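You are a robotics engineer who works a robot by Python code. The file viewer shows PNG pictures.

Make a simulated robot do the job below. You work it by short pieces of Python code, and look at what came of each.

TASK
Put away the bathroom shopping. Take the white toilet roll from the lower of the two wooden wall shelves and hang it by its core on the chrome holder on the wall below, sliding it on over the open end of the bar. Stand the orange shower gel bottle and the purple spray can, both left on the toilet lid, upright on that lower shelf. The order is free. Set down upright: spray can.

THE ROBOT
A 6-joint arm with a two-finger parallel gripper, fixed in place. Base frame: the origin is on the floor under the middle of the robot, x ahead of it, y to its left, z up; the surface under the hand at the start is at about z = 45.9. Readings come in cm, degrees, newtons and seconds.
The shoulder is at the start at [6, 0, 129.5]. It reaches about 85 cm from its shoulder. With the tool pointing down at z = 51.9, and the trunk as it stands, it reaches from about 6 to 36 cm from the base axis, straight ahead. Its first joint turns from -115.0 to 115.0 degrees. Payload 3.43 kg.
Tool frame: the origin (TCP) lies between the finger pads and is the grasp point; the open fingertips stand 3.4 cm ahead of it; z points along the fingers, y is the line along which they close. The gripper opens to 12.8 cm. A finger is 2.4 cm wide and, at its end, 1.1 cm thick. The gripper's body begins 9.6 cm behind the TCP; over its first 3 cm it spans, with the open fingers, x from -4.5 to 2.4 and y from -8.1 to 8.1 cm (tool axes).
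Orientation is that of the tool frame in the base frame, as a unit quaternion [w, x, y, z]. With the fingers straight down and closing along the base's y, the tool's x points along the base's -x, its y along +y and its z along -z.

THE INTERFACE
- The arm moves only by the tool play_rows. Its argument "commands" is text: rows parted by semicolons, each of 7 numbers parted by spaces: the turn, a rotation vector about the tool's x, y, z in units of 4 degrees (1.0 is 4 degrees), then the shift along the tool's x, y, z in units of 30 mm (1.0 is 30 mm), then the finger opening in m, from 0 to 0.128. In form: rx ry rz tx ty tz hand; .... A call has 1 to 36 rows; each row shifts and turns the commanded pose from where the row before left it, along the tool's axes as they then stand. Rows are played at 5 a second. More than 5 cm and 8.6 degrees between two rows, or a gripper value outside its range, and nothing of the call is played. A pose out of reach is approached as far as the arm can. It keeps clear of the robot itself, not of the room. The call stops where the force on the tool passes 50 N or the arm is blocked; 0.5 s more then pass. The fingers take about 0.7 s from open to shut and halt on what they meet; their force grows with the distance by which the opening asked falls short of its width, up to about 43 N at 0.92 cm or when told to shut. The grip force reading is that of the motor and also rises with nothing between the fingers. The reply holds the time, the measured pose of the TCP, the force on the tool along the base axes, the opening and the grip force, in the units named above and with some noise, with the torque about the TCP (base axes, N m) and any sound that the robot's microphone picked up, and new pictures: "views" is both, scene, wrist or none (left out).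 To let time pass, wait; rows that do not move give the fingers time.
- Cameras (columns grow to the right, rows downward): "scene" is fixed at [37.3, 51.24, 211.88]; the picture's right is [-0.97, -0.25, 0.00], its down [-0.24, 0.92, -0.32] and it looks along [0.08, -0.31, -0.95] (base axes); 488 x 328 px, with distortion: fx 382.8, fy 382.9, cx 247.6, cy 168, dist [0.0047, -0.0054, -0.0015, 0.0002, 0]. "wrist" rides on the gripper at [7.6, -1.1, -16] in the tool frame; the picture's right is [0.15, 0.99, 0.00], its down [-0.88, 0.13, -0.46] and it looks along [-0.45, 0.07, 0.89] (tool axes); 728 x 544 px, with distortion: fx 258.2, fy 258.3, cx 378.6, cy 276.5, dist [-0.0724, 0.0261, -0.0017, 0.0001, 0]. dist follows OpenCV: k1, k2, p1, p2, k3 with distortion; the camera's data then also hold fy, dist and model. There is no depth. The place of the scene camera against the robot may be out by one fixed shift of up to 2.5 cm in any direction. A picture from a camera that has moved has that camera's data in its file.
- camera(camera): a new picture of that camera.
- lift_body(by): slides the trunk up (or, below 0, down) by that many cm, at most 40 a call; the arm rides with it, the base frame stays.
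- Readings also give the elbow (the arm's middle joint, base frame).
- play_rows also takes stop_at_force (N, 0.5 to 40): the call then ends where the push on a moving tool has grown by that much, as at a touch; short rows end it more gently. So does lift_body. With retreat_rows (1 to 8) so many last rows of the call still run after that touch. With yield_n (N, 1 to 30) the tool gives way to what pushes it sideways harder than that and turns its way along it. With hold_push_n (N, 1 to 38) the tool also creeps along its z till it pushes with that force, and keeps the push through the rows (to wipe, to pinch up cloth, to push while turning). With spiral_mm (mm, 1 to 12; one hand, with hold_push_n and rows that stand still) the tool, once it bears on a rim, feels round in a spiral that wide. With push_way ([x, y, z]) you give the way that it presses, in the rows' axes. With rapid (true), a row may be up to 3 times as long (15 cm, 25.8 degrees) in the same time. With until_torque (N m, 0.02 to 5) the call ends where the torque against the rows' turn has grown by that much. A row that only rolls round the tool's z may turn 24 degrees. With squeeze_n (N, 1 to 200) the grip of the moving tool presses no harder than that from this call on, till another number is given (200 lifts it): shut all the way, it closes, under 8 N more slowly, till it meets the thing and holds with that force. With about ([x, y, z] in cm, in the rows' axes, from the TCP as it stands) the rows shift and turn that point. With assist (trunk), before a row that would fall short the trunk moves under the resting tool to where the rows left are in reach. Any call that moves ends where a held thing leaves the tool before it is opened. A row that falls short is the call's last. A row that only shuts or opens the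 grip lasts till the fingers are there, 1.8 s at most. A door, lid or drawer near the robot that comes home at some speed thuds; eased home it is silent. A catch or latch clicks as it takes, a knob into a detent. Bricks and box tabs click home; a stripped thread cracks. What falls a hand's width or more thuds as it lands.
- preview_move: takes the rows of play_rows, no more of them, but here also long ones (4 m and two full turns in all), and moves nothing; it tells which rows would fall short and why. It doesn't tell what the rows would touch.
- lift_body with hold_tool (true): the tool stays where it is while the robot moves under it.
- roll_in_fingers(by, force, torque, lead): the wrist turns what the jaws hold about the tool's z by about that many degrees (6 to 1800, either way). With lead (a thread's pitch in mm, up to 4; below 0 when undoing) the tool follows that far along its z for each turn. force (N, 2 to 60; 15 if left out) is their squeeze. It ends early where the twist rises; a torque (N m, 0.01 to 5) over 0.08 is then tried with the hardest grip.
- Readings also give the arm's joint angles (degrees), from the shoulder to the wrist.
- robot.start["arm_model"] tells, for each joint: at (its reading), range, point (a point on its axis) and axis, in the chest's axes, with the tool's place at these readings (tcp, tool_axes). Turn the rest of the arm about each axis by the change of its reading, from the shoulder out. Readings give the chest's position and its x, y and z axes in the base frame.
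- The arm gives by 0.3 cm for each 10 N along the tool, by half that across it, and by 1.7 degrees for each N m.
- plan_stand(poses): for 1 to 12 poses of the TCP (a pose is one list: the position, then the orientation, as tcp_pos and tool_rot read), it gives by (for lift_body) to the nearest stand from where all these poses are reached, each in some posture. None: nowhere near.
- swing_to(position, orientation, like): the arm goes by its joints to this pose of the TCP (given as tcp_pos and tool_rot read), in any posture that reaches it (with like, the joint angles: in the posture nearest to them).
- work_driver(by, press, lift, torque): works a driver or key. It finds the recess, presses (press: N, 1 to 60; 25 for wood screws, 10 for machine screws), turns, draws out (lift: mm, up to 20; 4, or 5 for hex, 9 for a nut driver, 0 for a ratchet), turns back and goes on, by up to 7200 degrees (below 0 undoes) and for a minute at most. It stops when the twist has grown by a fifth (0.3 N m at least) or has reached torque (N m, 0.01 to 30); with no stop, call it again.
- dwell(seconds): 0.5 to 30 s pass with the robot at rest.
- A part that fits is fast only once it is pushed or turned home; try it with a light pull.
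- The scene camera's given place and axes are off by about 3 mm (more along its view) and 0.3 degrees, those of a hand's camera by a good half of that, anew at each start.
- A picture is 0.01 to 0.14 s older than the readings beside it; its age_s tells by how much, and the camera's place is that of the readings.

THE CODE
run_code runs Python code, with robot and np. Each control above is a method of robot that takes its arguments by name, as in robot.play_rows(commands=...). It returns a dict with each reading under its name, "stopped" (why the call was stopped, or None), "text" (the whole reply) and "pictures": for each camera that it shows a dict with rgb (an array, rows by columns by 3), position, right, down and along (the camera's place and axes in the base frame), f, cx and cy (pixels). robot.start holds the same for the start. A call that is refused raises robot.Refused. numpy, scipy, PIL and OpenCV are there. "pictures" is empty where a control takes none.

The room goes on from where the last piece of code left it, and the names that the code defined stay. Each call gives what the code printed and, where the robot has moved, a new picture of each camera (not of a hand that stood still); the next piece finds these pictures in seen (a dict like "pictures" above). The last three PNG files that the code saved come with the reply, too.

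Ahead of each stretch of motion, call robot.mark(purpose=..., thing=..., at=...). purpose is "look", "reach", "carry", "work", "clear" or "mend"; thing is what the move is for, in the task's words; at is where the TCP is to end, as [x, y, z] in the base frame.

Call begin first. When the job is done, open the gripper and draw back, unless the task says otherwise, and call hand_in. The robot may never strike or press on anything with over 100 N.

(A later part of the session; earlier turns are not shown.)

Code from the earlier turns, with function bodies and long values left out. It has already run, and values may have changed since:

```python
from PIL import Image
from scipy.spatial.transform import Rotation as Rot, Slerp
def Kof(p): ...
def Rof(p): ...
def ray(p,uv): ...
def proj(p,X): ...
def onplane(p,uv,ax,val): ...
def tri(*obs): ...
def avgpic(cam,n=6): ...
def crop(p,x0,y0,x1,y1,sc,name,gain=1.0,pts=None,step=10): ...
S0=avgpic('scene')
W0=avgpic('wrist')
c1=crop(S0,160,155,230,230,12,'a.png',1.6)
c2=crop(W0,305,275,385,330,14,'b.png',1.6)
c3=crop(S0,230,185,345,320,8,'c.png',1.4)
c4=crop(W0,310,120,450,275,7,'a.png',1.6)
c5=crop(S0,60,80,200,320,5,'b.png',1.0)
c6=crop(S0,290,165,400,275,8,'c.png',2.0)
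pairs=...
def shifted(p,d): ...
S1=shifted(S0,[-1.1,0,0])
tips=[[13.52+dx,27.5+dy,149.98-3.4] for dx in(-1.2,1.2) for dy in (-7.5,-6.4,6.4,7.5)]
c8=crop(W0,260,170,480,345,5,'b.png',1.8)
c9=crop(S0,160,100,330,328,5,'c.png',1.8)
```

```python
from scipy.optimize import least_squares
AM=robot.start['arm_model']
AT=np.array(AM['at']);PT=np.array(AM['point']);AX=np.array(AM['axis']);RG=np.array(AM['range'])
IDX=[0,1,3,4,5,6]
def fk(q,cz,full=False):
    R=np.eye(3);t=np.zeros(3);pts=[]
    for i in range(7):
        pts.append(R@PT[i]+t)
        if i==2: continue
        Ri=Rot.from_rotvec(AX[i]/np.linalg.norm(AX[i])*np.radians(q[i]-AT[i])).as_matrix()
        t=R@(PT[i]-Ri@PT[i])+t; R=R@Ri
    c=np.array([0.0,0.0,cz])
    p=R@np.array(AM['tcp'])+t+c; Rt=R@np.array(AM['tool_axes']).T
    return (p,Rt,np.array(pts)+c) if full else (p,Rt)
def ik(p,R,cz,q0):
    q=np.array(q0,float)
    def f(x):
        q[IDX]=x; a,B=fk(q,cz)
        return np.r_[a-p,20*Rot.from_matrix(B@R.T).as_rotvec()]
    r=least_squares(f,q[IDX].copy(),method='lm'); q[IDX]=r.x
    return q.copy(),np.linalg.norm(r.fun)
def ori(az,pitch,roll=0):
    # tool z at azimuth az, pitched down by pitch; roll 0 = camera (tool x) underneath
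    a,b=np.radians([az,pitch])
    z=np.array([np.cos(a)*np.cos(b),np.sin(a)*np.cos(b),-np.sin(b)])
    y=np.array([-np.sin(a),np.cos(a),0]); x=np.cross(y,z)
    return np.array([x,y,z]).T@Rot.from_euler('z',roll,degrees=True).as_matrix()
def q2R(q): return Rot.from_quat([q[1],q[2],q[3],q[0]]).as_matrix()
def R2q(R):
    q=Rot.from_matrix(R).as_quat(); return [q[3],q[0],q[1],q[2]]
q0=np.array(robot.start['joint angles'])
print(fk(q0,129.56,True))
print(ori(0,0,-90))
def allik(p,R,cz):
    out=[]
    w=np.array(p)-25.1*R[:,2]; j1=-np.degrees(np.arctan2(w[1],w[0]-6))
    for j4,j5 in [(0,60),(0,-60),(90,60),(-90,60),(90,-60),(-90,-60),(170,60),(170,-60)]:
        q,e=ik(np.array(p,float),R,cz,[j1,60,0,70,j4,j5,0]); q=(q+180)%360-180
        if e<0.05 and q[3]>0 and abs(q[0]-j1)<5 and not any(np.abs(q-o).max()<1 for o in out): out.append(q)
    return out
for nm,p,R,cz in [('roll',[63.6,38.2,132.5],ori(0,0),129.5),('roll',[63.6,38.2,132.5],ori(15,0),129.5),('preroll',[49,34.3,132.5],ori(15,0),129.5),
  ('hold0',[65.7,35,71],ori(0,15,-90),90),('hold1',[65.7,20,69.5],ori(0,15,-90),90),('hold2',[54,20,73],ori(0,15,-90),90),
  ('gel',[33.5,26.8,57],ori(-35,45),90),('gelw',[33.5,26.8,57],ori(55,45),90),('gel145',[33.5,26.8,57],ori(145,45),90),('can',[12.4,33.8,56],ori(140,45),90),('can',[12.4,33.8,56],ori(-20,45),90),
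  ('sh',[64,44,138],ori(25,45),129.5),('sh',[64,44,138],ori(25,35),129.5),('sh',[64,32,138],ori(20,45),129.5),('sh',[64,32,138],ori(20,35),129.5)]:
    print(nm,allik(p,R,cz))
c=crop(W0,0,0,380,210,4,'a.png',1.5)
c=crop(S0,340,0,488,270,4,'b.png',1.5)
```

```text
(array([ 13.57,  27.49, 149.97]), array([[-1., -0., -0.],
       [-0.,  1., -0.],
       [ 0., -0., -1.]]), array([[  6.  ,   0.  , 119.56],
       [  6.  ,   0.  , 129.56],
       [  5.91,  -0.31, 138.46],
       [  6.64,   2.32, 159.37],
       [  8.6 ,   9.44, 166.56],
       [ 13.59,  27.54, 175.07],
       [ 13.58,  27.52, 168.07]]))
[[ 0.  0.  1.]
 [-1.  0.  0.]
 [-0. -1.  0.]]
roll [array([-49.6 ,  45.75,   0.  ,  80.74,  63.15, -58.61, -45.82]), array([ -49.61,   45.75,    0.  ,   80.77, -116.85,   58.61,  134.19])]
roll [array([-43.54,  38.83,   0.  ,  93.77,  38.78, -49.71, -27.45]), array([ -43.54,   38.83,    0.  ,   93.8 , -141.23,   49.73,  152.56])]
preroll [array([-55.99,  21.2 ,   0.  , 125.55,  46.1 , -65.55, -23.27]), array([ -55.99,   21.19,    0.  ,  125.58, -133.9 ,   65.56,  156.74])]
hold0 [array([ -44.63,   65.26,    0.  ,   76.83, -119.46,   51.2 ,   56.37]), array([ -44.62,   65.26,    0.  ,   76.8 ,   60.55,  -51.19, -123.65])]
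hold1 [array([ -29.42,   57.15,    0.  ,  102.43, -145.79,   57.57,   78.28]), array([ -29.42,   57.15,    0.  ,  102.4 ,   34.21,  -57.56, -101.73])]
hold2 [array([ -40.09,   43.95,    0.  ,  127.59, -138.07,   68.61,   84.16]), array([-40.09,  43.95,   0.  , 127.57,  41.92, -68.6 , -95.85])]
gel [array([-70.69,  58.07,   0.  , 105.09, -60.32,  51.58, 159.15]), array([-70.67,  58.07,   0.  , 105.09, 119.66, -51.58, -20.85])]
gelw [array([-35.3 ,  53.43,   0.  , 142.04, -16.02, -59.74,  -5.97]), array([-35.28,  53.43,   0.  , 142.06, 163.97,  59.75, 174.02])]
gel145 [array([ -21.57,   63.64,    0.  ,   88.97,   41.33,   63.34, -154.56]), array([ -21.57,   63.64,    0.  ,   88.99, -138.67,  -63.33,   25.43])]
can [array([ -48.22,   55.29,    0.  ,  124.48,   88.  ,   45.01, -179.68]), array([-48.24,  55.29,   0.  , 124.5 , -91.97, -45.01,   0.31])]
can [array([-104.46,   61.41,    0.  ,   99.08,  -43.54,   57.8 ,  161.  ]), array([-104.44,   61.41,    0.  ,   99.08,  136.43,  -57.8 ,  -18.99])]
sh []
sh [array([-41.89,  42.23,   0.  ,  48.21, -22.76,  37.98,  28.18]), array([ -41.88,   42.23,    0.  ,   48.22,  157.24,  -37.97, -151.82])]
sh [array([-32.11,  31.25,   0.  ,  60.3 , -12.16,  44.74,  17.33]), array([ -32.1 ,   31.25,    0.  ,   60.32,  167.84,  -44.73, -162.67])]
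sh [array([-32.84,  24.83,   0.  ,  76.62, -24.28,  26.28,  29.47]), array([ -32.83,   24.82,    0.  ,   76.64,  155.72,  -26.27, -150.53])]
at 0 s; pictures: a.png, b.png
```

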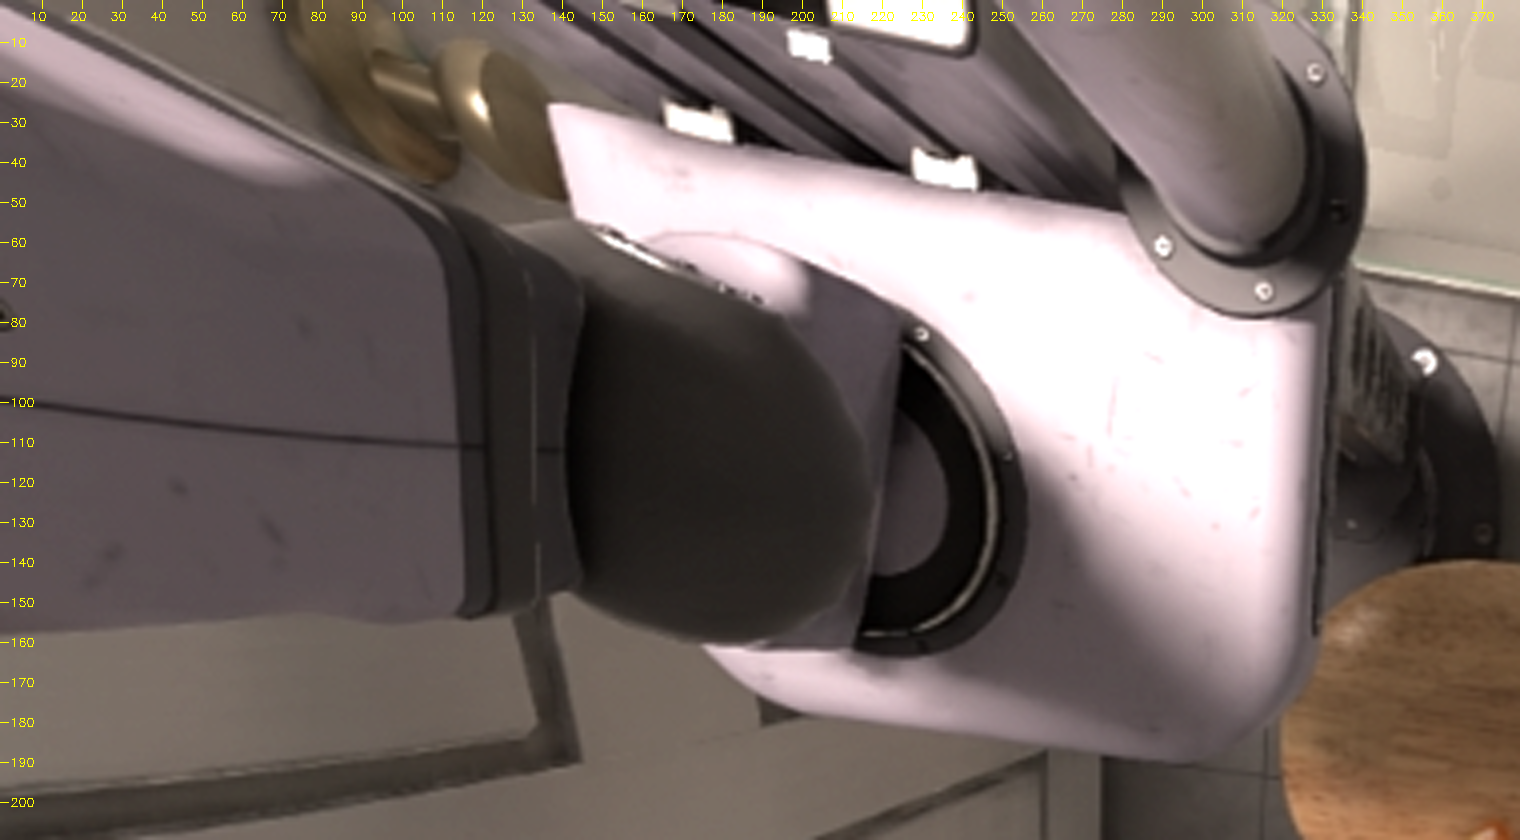

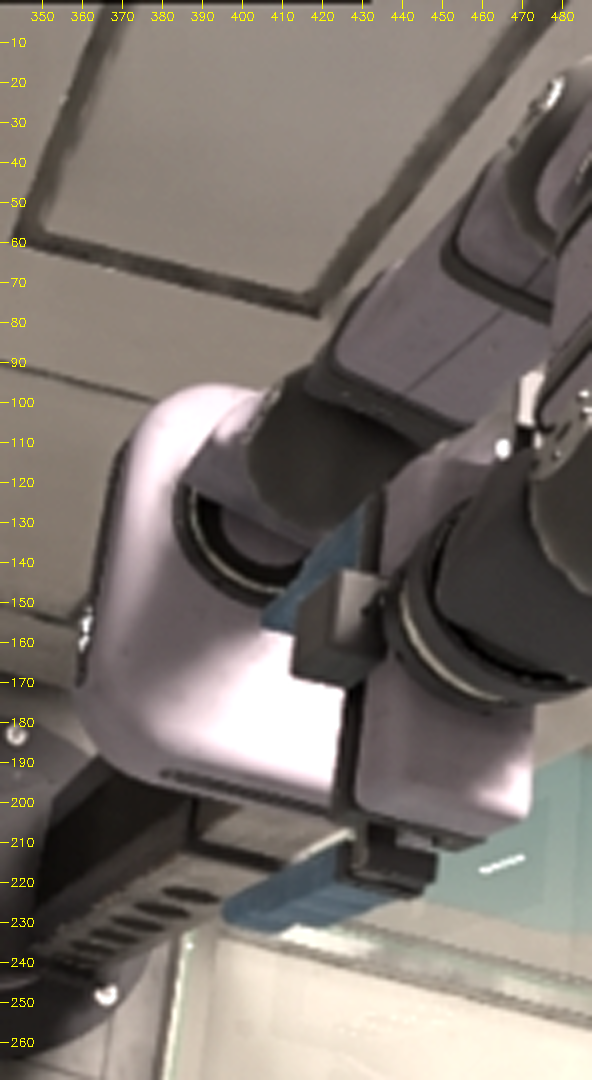

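```python
from scipy.interpolate import CubicSpline, PchipInterpolator
from scipy.spatial.transform import RotationSpline
ST={'r':robot.start}
def cur():
    r=ST['r']; return np.array(r['tcp_pos'],float), q2R(r['tool_rot'])
def path(wps,vmax=3.6,wmax=7.0,start=None,ramp=3):
    p0,R0=start if start is not None else cur()
    P=np.array([p0]+[w[0] for w in wps],float); Rs=Rot.from_matrix(np.array([R0]+[w[1] for w in wps]))
    d=np.maximum(np.linalg.norm(np.diff(P,axis=0),axis=1)/vmax,np.degrees((Rs[:-1].inv()*Rs[1:]).magnitude())/wmax)+1e-6
    u=np.r_[0,np.cumsum(d)]
    fp=PchipInterpolator(u,P)
    rv=(Rs[0].inv()*Rs)
    fr=Slerp(u,Rs) if len(u)==2 else Slerp(u,Rs)
    uu=np.linspace(0,u[-1],600); pp=fp(uu); rr=fr(uu)
    ds=np.maximum(np.linalg.norm(np.diff(pp,axis=0),axis=1)/vmax,np.degrees((rr[:-1].inv()*rr[1:]).magnitude())/wmax)
    s=np.r_[0,np.cumsum(ds)]
    n=1
    while True:
        k=np.arange(n); v=np.minimum(1,np.minimum((k+1)/(ramp+1),(n-k)/(ramp+1)))
        if v.sum()>=s[-1]: break
        n+=1
    sk=np.cumsum(v)/v.sum()*s[-1]; uk=np.clip(np.interp(sk,s,uu),0,u[-1])
    return [(p0,R0)]+list(zip(fp(uk),fr(uk).as_matrix()))
def rows(pl,g):
    out=[];n=len(pl)-1
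    gs=np.full(n,g) if np.isscalar(g) else np.interp(np.linspace(0,1,n),np.linspace(0,1,len(g)),g)
    for (a,A),(b,B),gg in zip(pl[:-1],pl[1:],gs):
        rv=np.degrees(Rot.from_matrix(A.T@B).as_rotvec())/4; t=A.T@(b-a)/3
        out.append(' '.join('%.4f'%x for x in [*rv,*t,gg]))
    return out
def joints(pl,cz=None,q=None,every=2):
    r=ST['r']; q=np.array(r['joint angles']) if q is None else q; cz=r['chest position'][2] if cz is None else cz
    for i,(p,R) in enumerate(pl):
        qn,e=ik(p,R,cz,q); dq=np.abs(qn-q).max(); q=qn
        bad=[j for j in IDX if not RG[j,0]<=q[j]<=RG[j,1]]
        if i%every==0 or i==len(pl)-1 or bad or e>0.05:
            pts=fk(q,cz,True)[2]
            print(i,p.round(1),q[IDX].round(0),'dq%.0f'%dq,'wr',pts[5].round(0),'cam',(p+R@[7.6,-1.1,-16]).round(0),'BAD' if bad or e>0.05 else '')
    return q
def show(r):
    ST['r']=r
    print({k:r[k] for k in ['t','stopped','tcp_pos','tool_rot','wrist_force','ft_torque','gripper_width','finger_force','joint angles','chest position'] if k in r})
    ex=[l for l in r['text'].split('\n') if l.split(':')[0] not in ('t','tcp_pos','tool_rot','wrist_force','ft_torque','gripper_width','finger_force','joint angles','elbow','trunk travel left (down, up)','chest position','chest axes')]
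    if ex: print(ex)
    return r
def play(rw,**k): return show(robot.play_rows(commands='; '.join(rw),**k))
pl=path([([40,30.5,138.5],ori(12,25))])
q=joints(pl)
print(robot.preview_move(commands='; '.join(rows(pl,0.128)))['text'])
pl2=path([([50.4,33.4,132.5],ori(20,0)),([63.6,38.2,132.5],ori(20,0))],start=pl[-1])
q=joints(pl2,q=q)
print(robot.preview_move(commands='; '.join(rows(pl,0.128)+rows(pl2,0.128)))['text'])
```

```text
0 [ 13.5  27.5 150. ] [-75.  -2.  68.   0. 114.  75.] dq0 wr [ 14.  27. 175.] cam [  6.  26. 166.] 
2 [ 15.5  27.7 149.1] [-75.  -3.  71.  -5. 110.  72.] dq3 wr [ 13.  27. 174.] cam [  7.  26. 164.] 
4 [ 20.1  28.3 147.1] [-75.  -7.  81. -15.  99.  69.] dq6 wr [ 13.  27. 171.] cam [  8.  26. 160.] 
6 [ 25.4  28.9 144.8] [-75. -10.  93. -27.  85.  69.] dq7 wr [ 13.  27. 167.] cam [ 11.  26. 155.] 
8 [ 30.7  29.4 142.5] [-73. -12. 105. -40.  70.  74.] dq8 wr [ 14.  27. 161.] cam [ 15.  26. 149.] 
10 [ 36.   30.  140.2] [-70. -11. 117. -58.  55.  87.] dq10 wr [ 16.  26. 155.] cam [ 19.  26. 143.] 
12 [ 39.3  30.4 138.8] [-66.  -8. 123. -75.  49. 101.] dq7 wr [ 17.  26. 150.] cam [ 22.  26. 139.] 
13 [ 40.   30.5 138.5] [-65.  -7. 124. -79.  48. 104.] dq4 wr [ 18.  26. 149.] cam [ 23.  26. 138.] 
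every row is in reach
0 [ 40.   30.5 138.5] [-65.  -7. 124. -79.  48. 104.] dq0 wr [ 18.  26. 149.] cam [ 23.  26. 138.] 
2 [ 41.8  30.9 136.8] [-63.  -4. 128. -94.  46. 118.] dq10 wr [ 19.  25. 145.] cam [ 25.  26. 135.] 
4 [ 46.4  32.2 133.5] [ -56.    8.  132. -128.   52.  150.] dq18 wr [ 23.  25. 137.] cam [ 30.  26. 129.] 
6 [ 52.3  34.  132.5] [ -48.   22.  124. -147.   61.  163.] dq6 wr [ 29.  25. 133.] cam [ 38.  28. 125.] 
8 [ 58.8  36.3 132.5] [ -44.   30.  109. -150.   54.  161.] dq8 wr [ 35.  28. 133.] cam [ 44.  30. 125.] 
10 [ 62.8  37.9 132.5] [ -41.   36.   99. -151.   49.  160.] dq4 wr [ 39.  29. 133.] cam [ 48.  31. 125.] 
11 [ 63.6  38.2 132.5] [ -41.   37.   96. -151.   48.  160.] dq2 wr [ 40.  30. 133.] cam [ 49.  32. 125.] 
every row is in reach
at 0 s; pictures: scene, wrist
```

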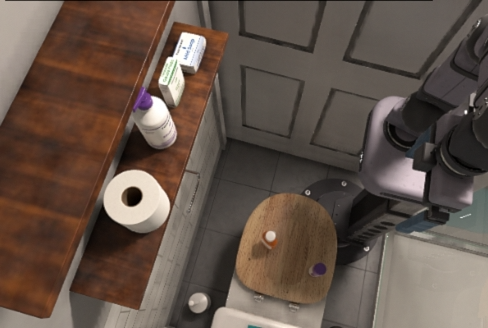

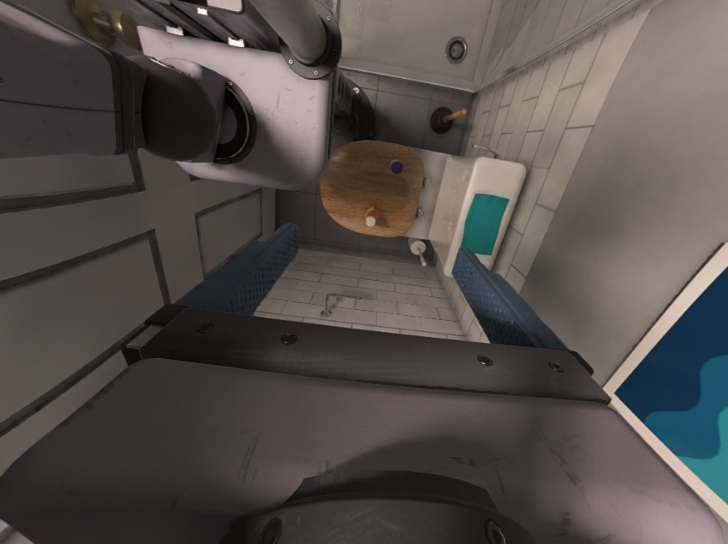

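```python
robot.mark(purpose='reach',thing='white toilet roll',at=[63.6,38.2,132.5])
pl=path([([42,32.4,138],ori(11,24))])
r=play(rows(pl,0.128))
print(pl[-1][0],R2q(pl[-1][1]))
W1=avgpic('wrist');Sa=avgpic('scene')
Image.fromarray(W1['rgb']).resize((728*2,544*2),Image.LANCZOS).save('a.png')
```

```text
{'t': 3.0, 'stopped': None, 'tcp_pos': [42.13, 32.42, 137.92], 'tool_rot': [0.542, -0.078, 0.836, 0.05], 'wrist_force': [0.9, 0.1, -1.0], 'ft_torque': [0.03, -0.01, 0.01], 'gripper_width': 12.79, 'finger_force': 0.1, 'joint angles': [-64.3, -1.3, 0.0, 119.2, -81.6, 47.9, 106.6], 'chest position': [0.04, -0.04, 129.56]}
["joints allow a turn about the tool's z of: [60.0, -280.0]"]
[ 42.   32.4 138. ] [np.float64(0.5421316249363268), np.float64(-0.08038301170129279), np.float64(0.8348094950153179), np.float64(0.05220133816290389)]
at 3 s; pictures: scene, wrist, a.png
```

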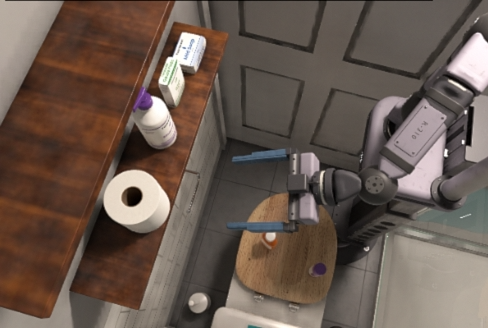

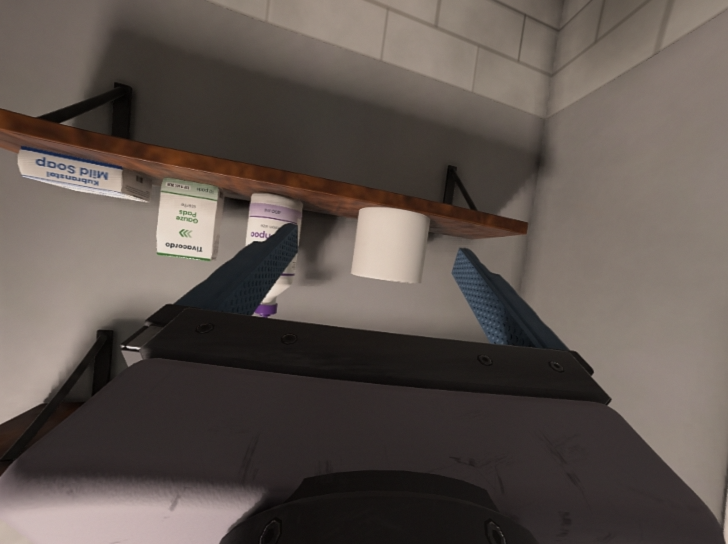

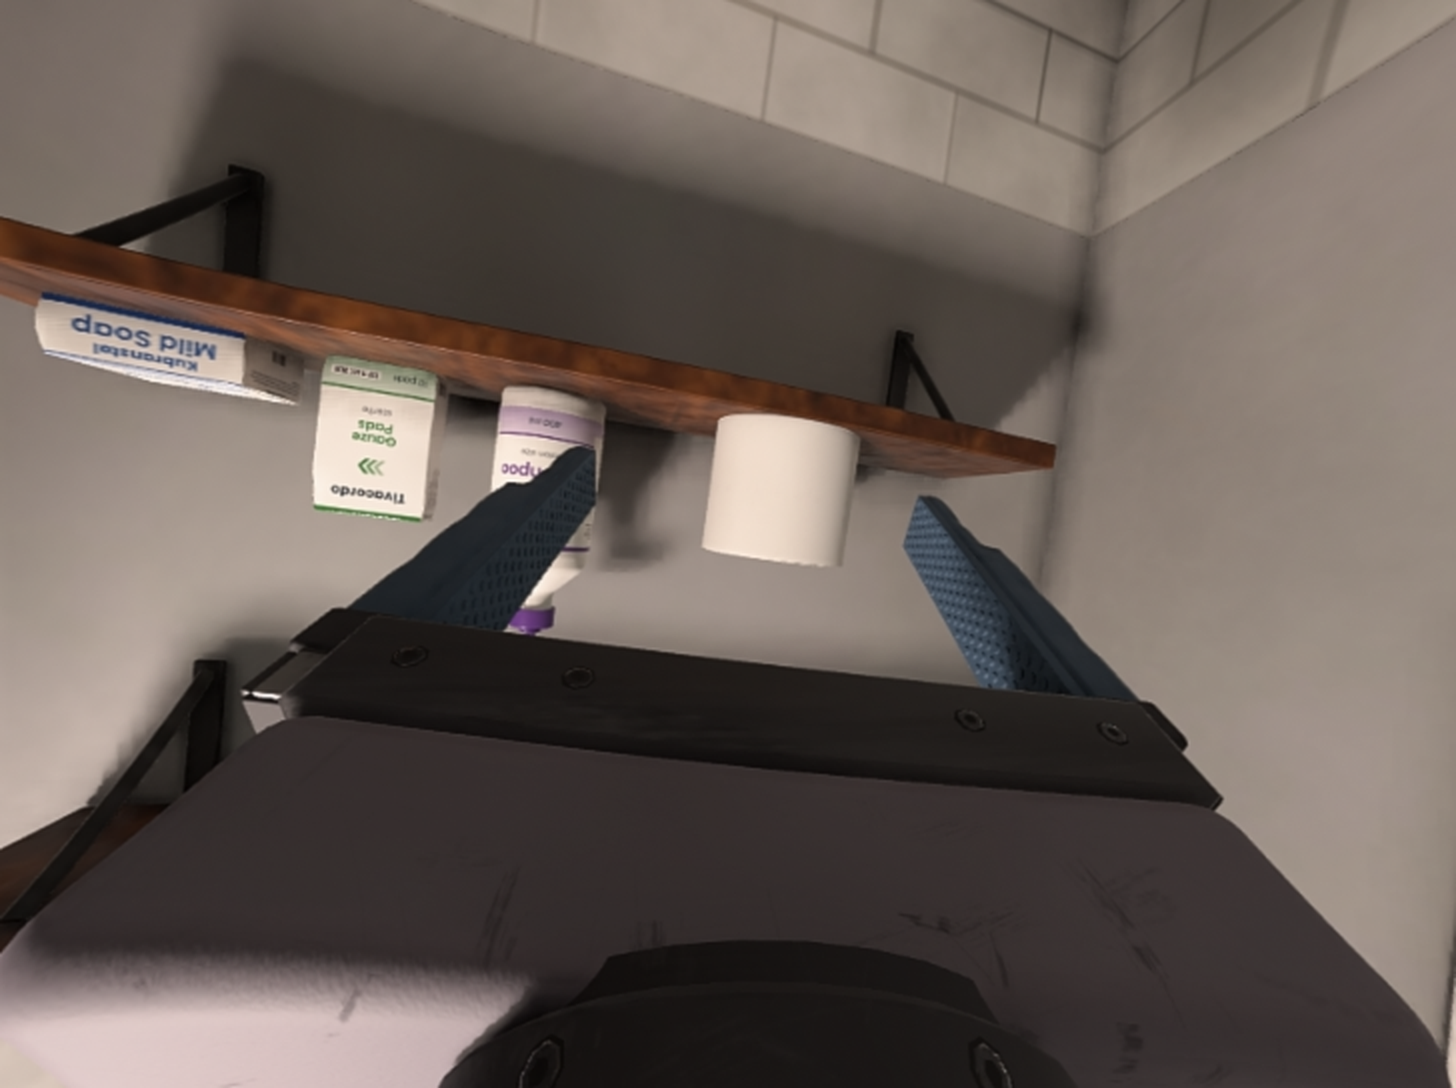

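```python
d1=crop(W1,335,190,540,300,7,'a.png',1.3)
p,R=cur()
tips=[p+R@[dx,dy,3.4] for dx in(-1.2,1.2) for dy in (-7.5,-6.4,6.4,7.5)]
d2=crop(Sa,215,140,330,245,9,'b.png',1.6,pts=proj(S1,tips))
d3=crop(Sa,145,10,240,115,9,'c.png',1.0)
print(proj(W1,tips))
```

```text
[[287.61 250.54]
 [301.01 252.32]
 [452.6  272.69]
 [464.89 274.36]
 [287.38 221.95]
 [301.47 223.86]
 [460.62 246.43]
 [473.47 248.33]]
at 3 s; pictures: a.png, b.png, c.png
```

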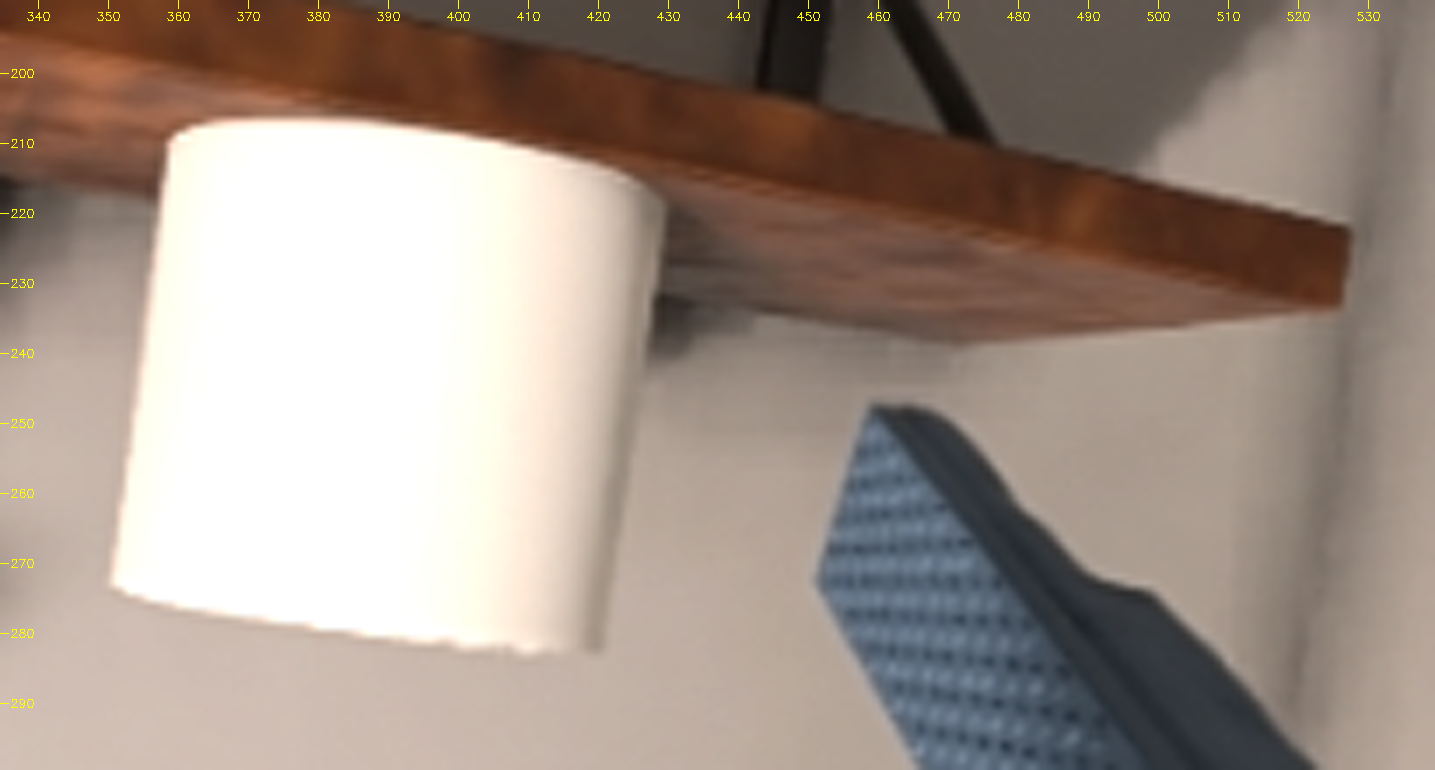

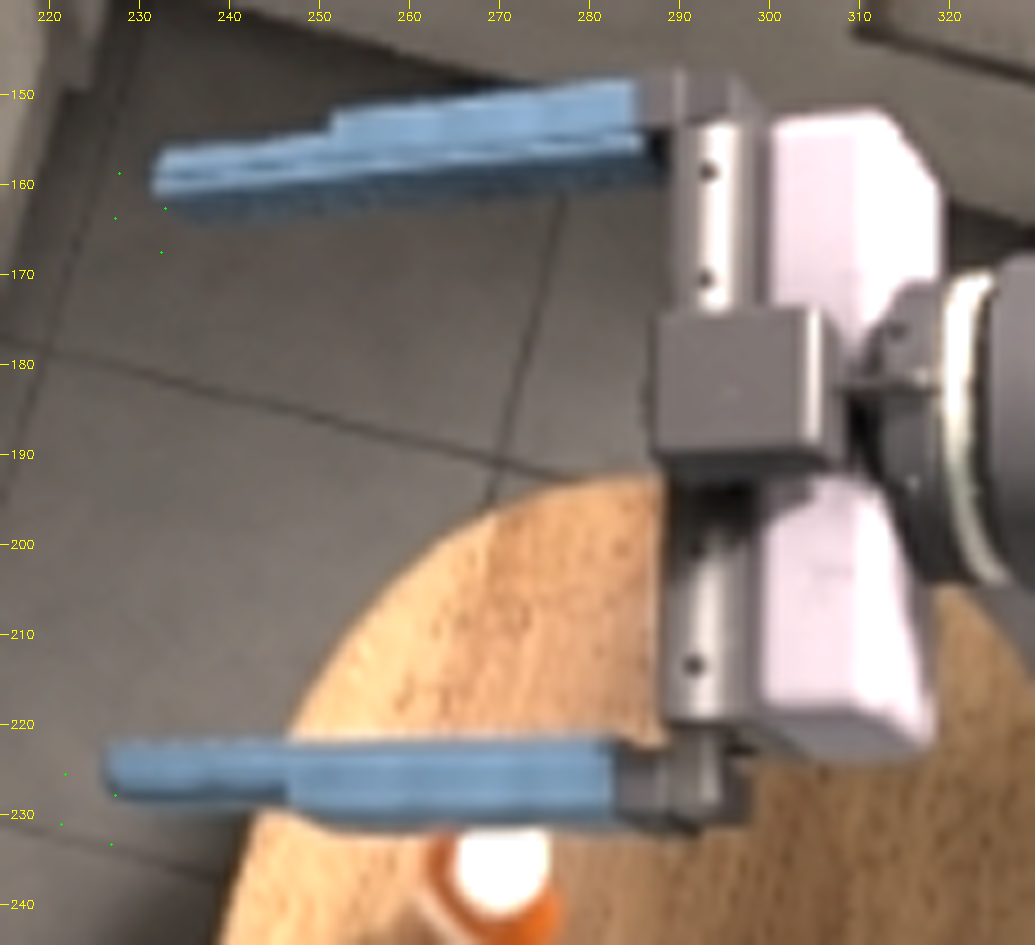

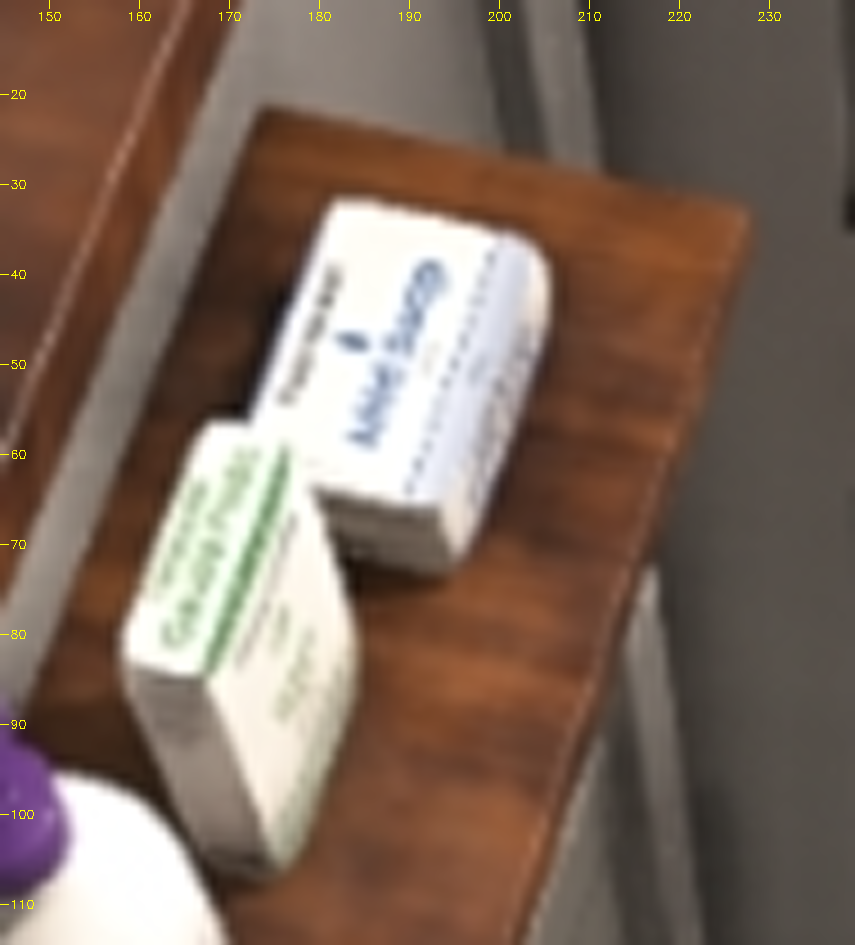

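```python
d4=crop(W1,0,100,240,275,6,'a.png',1.2)
d5=crop(W1,270,200,490,295,6,'b.png',1.6,pts=proj(W1,tips))
```

```text
at 3 s; pictures: a.png, b.png
```

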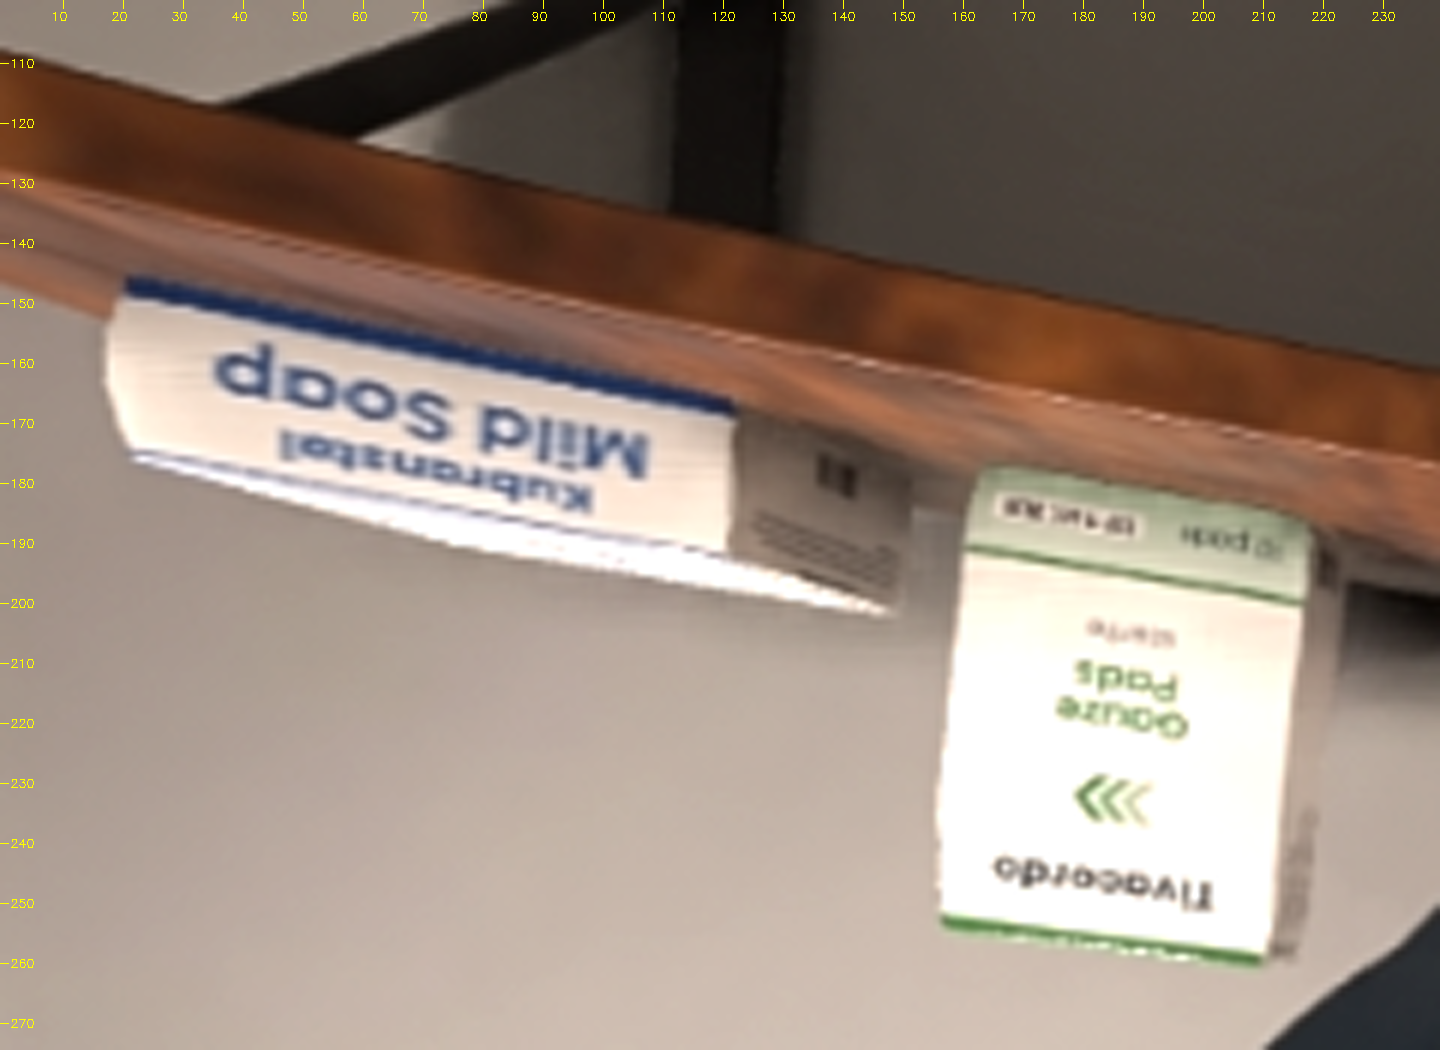

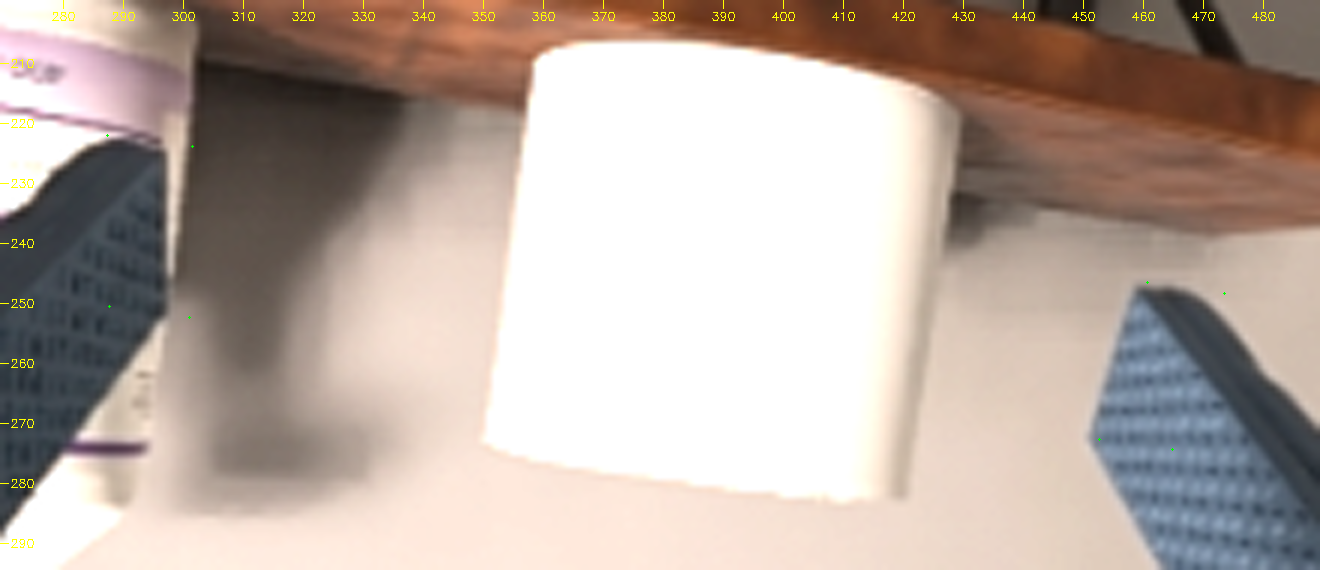

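```python
def adj(p,x,world=False):
    q=dict(p); R=Rof(p); U,_,Vt=np.linalg.svd(R); R=U@Vt
    q['position']=np.array(p['position'])+(x[:3] if world else R@x[:3])
    R=R@Rot.from_rotvec(np.radians(x[3:6])).as_matrix()
    q['right'],q['down'],q['along']=R.T; return q
p1,R1=cur()
OBS=[[('s',S0,a),('w',W0,b)] for k,(a,b) in pairs.items() if k in('knot1','knot2','gelcap','cantop','brush','post','bolt','bar_end')]
OBS+=[[('s',S0,c5(396,1149)),('w',W1,d1(1340,308))],[('s',S0,c5(48,1053)),('w',W1,d1(965,346))],
      [('s',S0,d3(205,674)),('w',W1,d4(1266,967))],[('s',S0,d3(441,507)),('w',W1,d4(727,556))],[('s',S0,d3(456,574)),('w',W1,d4(738,401))],
      [('s',S0,d3(530,237)),('w',W1,d4(130,457))]]
KN=[('s',S0,d2(152,193),p1+R1@[-1.2,-6.4,3.4]),('s',S0,d2(106,741),p1+R1@[-1.2,6.4,3.4]),
    ('w',W1,d5(165,152),p1+R1@[1.2,-6.4,3.4]),('w',W1,d5(167,314),p1+R1@[-1.2,-6.4,3.4]),('w',W1,d5(1136,287),p1+R1@[1.2,6.4,3.4]),('w',W1,d5(1087,437),p1+R1@[-1.2,6.4,3.4])]
def bundle():
    X0=np.array([tri(*[(p,uv) for _,p,uv in o])[0] for o in OBS])
    def f(x):
        xs,xw,X=x[:6],x[6:12],x[12:].reshape(-1,3); r=[xs[:3]/1.5,xs[3:]/0.3,xw[:3]/0.2,xw[3:]/0.2]
        cam=lambda t,p: adj(p,xs,True) if t=='s' else adj(p,xw)
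        for o,P in zip(OBS,X):
            for t,p,uv in o: r.append((proj(cam(t,p),P)[0]-uv)/0.6)
        for t,p,uv,P in KN: r.append((proj(cam(t,p),P)[0]-uv)/1.0)
        return np.concatenate(r)
    s=least_squares(f,np.r_[np.zeros(12),X0.ravel()])
    print('scene',s.x[:6],'wrist',s.x[6:12],'rms',np.sqrt(np.mean(s.fun**2)),'max',np.abs(s.fun).max()); print(s.x[12:].reshape(-1,3))
    return s.x[:6],s.x[6:12]
XS,XW=bundle()
SC=lambda p: adj(p,XS,True)
WC=lambda p: adj(p,XW)
# roll from side silhouette + top centre
w=WC(W1);sc=SC(S0)
def azi(p,uv):
    o,d=ray(p,uv); return np.arctan2(d[1],d[0])
aL=np.mean([azi(w,d1(166,152)),azi(w,d1(111,580))]);aR=np.mean([azi(w,d1(668,205)),azi(w,d1(604,648))])
print(np.degrees([azi(w,d1(166,152)),azi(w,d1(111,580)),azi(w,d1(668,205)),azi(w,d1(604,648))]))
for z in (136,137,138):
    t=onplane(sc,c5(360,583),2,z); D=np.linalg.norm((t-w['position'])[:2]); am=(aL+aR)/2
    print(z,t,'side',w['position'][:2]+D*np.array([np.cos(am),np.sin(am)]),'r',D*np.sin((aR-aL)/2))
for uv in [d1(420,124),d1(358,633)]:
    o,d=ray(w,uv); print(o+d*(D-5.6)/np.linalg.norm(d[:2]))
```

```text
scene [-0.29  0.87  0.12  0.    0.09  0.1 ] wrist [ 0.2  -0.05  0.15 -0.03  0.1   0.04] rms 0.38336690947174307 max 1.0438554833853195
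[[ 40.39  36.05  43.45]
 [ 21.64  45.25  43.69]
 [ 34.1   27.2   62.02]
 [ 12.6   34.34  59.62]
 [ 60.26  59.52  36.4 ]
 [ 66.92  27.11  68.98]
 [ 66.27  13.27  74.41]
 [-19.44  10.32  -0.67]
 [ 57.79  59.36 129.88]
 [ 72.64  59.58 129.82]
 [ 64.35  14.3  140.27]
 [ 62.58   4.15 133.15]
 [ 62.55   4.15 130.03]
 [ 62.69  -4.58 133.26]]
[ 8.36  8.39 24.16 24.09]
136 [ 64.89  38.69 136.  ] side [64.63 39.63] r 5.664765629481695
137 [ 64.52  38.87 137.  ] side [64.33 39.54] r 5.622511374249404
138 [ 64.16  39.04 138.  ] side [64.04 39.46] r 5.580495080359152
[ 58.68  37.83 129.79]
[ 58.64  37.96 139.68]
at 3 s; pictures: none, as the robot has not moved
```

```python
G=np.array([63.55,39.33,134.8]);RG0=ori(17,0)
robot.mark(purpose='reach',thing='white toilet roll',at=G.tolist())
pl=path([(G-12*RG0[:,2],RG0),(G-8*RG0[:,2],RG0),(G,RG0)],vmax=2.4,wmax=5.5)
joints(pl)
rw=rows(pl,0.128); t=robot.preview_move(commands='; '.join(rw))['text']; print(t)
if 'every row is in reach' in t:
    r=play(rw)
    W2=avgpic('wrist',3);Sb=avgpic('scene',3)
    p,R=cur()
    crop(Sb,85,140,240,260,6,'a.png',1.0,pts=proj(SC(Sb),[p+[0,0,4.9]]))
```

```text
0 [ 42.1  32.4 137.9] [-64.  -1. 119. -82.  48. 107.] dq0 wr [ 20.  28. 148.] cam [ 25.  28. 138.] 
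2 [ 43.6  33.  137.1] [-63.   1. 121. -92.  47. 116.] dq7 wr [ 21.  28. 146.] cam [ 27.  28. 136.] 
4 [ 47.1  34.2 135.6] [ -59.    9.  123. -114.   49.  136.] dq13 wr [ 23.  28. 141.] cam [ 31.  29. 131.] 
6 [ 51.4  35.6 134.8] [ -53.   20.  120. -135.   57.  153.] dq9 wr [ 27.  28. 136.] cam [ 36.  30. 128.] 
8 [ 55.8  37.  134.8] [ -49.   26.  111. -140.   55.  154.] dq5 wr [ 32.  30. 135.] cam [ 41.  31. 127.] 
10 [ 60.2  38.3 134.8] [ -46.   32.  101. -141.   50.  153.] dq5 wr [ 36.  31. 135.] cam [ 45.  33. 127.] 
12 [ 63.   39.2 134.8] [ -44.   36.   94. -142.   47.  151.] dq3 wr [ 39.  32. 135.] cam [ 48.  33. 127.] 
13 [ 63.6  39.3 134.8] [ -44.   37.   92. -142.   46.  151.] dq2 wr [ 40.  32. 135.] cam [ 49.  34. 127.] 
every row is in reach
{'t': 5.9, 'stopped': None, 'tcp_pos': [63.53, 39.5, 134.96], 'tool_rot': [0.7, -0.107, 0.698, 0.108], 'wrist_force': [0.7, -0.2, -0.8], 'ft_torque': [0.01, 0.01, 0.02], 'gripper_width': 12.79, 'finger_force': 0.2, 'joint angles': [-43.6, 36.6, 0.0, 92.6, -142.2, 46.1, 151.8], 'chest position': [0.05, -0.02, 129.56]}
["joints allow a turn about the tool's z of: [20.0, -320.0]"]
at 6 s; pictures: scene, wrist, a.png
```

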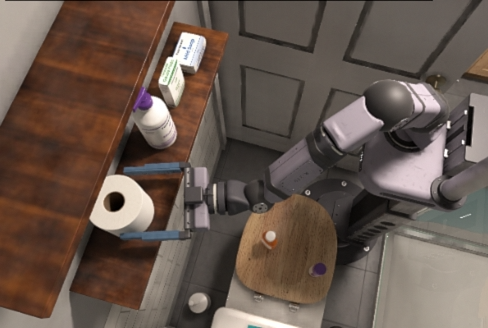

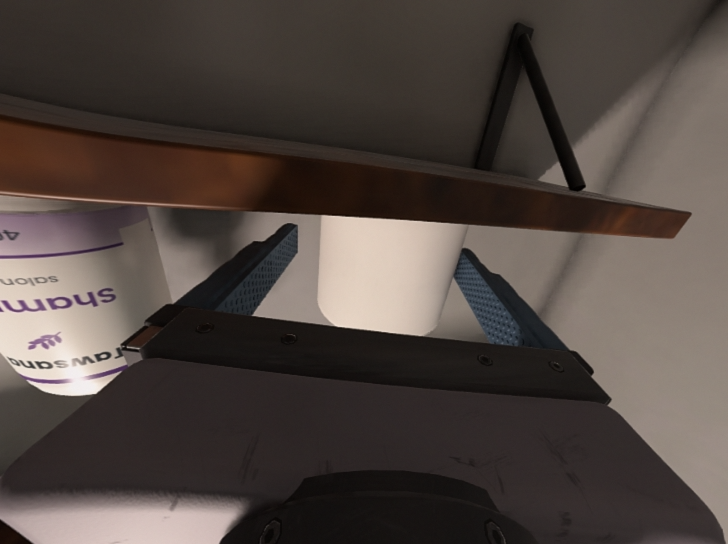

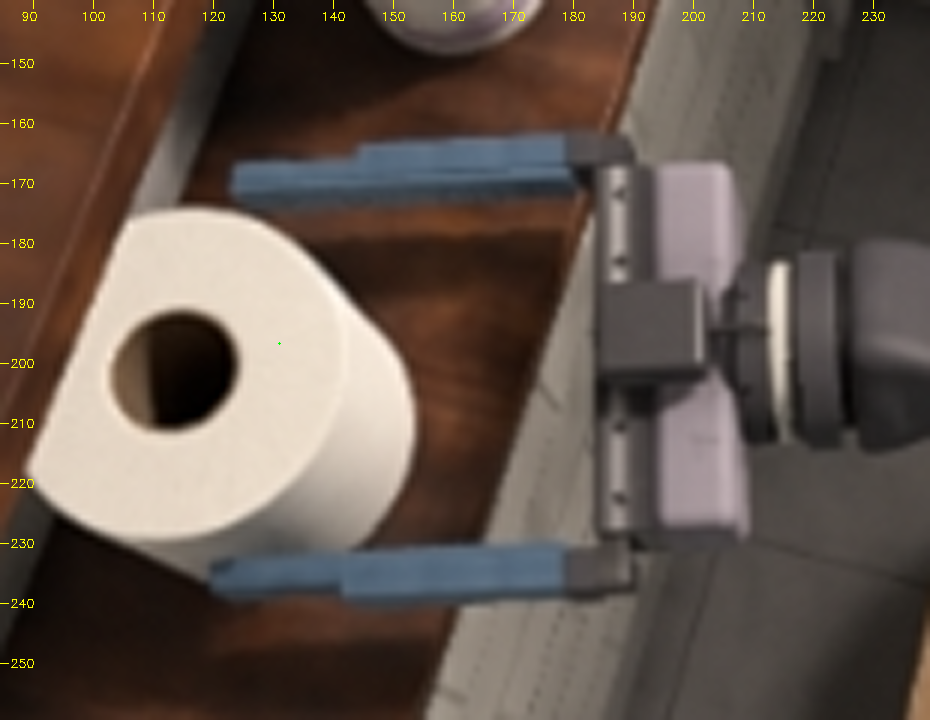

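```python
p2,R2=cur()
e1=lambda X,Y:(X/6+85-0.5,Y/6+140-0.5)
t=onplane(SC(Sb),e1(174,371),2,139.7); print('top centre',t,'in tool',R2.T@(t-p2))
th=np.linspace(0,2*np.pi,48,endpoint=False)
def circ(c,r,z): return np.c_[c[0]+r*np.cos(th),c[1]+r*np.sin(th),np.full(48,z)]
tips=[p2+R2@[dx,dy,dz] for dx in(-1.2,1.2) for dy in (-6.4,6.4) for dz in (3.4,0,-5)]
pts=np.r_[circ(t,5.5,139.7),circ(t,2.05,139.7),circ(t,5.5,129.85),tips]
e2=crop(Sb,85,155,200,250,10,'a.png',1.0,pts=proj(SC(Sb),pts))
e3=crop(W2,230,190,540,360,4,'b.png',1.2,pts=proj(WC(W2),pts),step=20)
t0=onplane(SC(S0),c5(360,583),2,139.7);print(t0,R2.T@(t0-p2))
crop(S0,85,155,200,250,10,'c.png',1.0,pts=proj(SC(S0),np.r_[circ(t0,5.5,139.7),circ(t0,2.05,139.7),circ(t0,5.5,129.85)]))
```

```text
top centre [ 66.55  41.2  139.7 ] in tool [-4.73  0.72  3.41]
[ 63.53  39.34 139.7 ] [-4.74 -0.15 -0.03]
at 6 s; pictures: a.png, b.png, c.png
```

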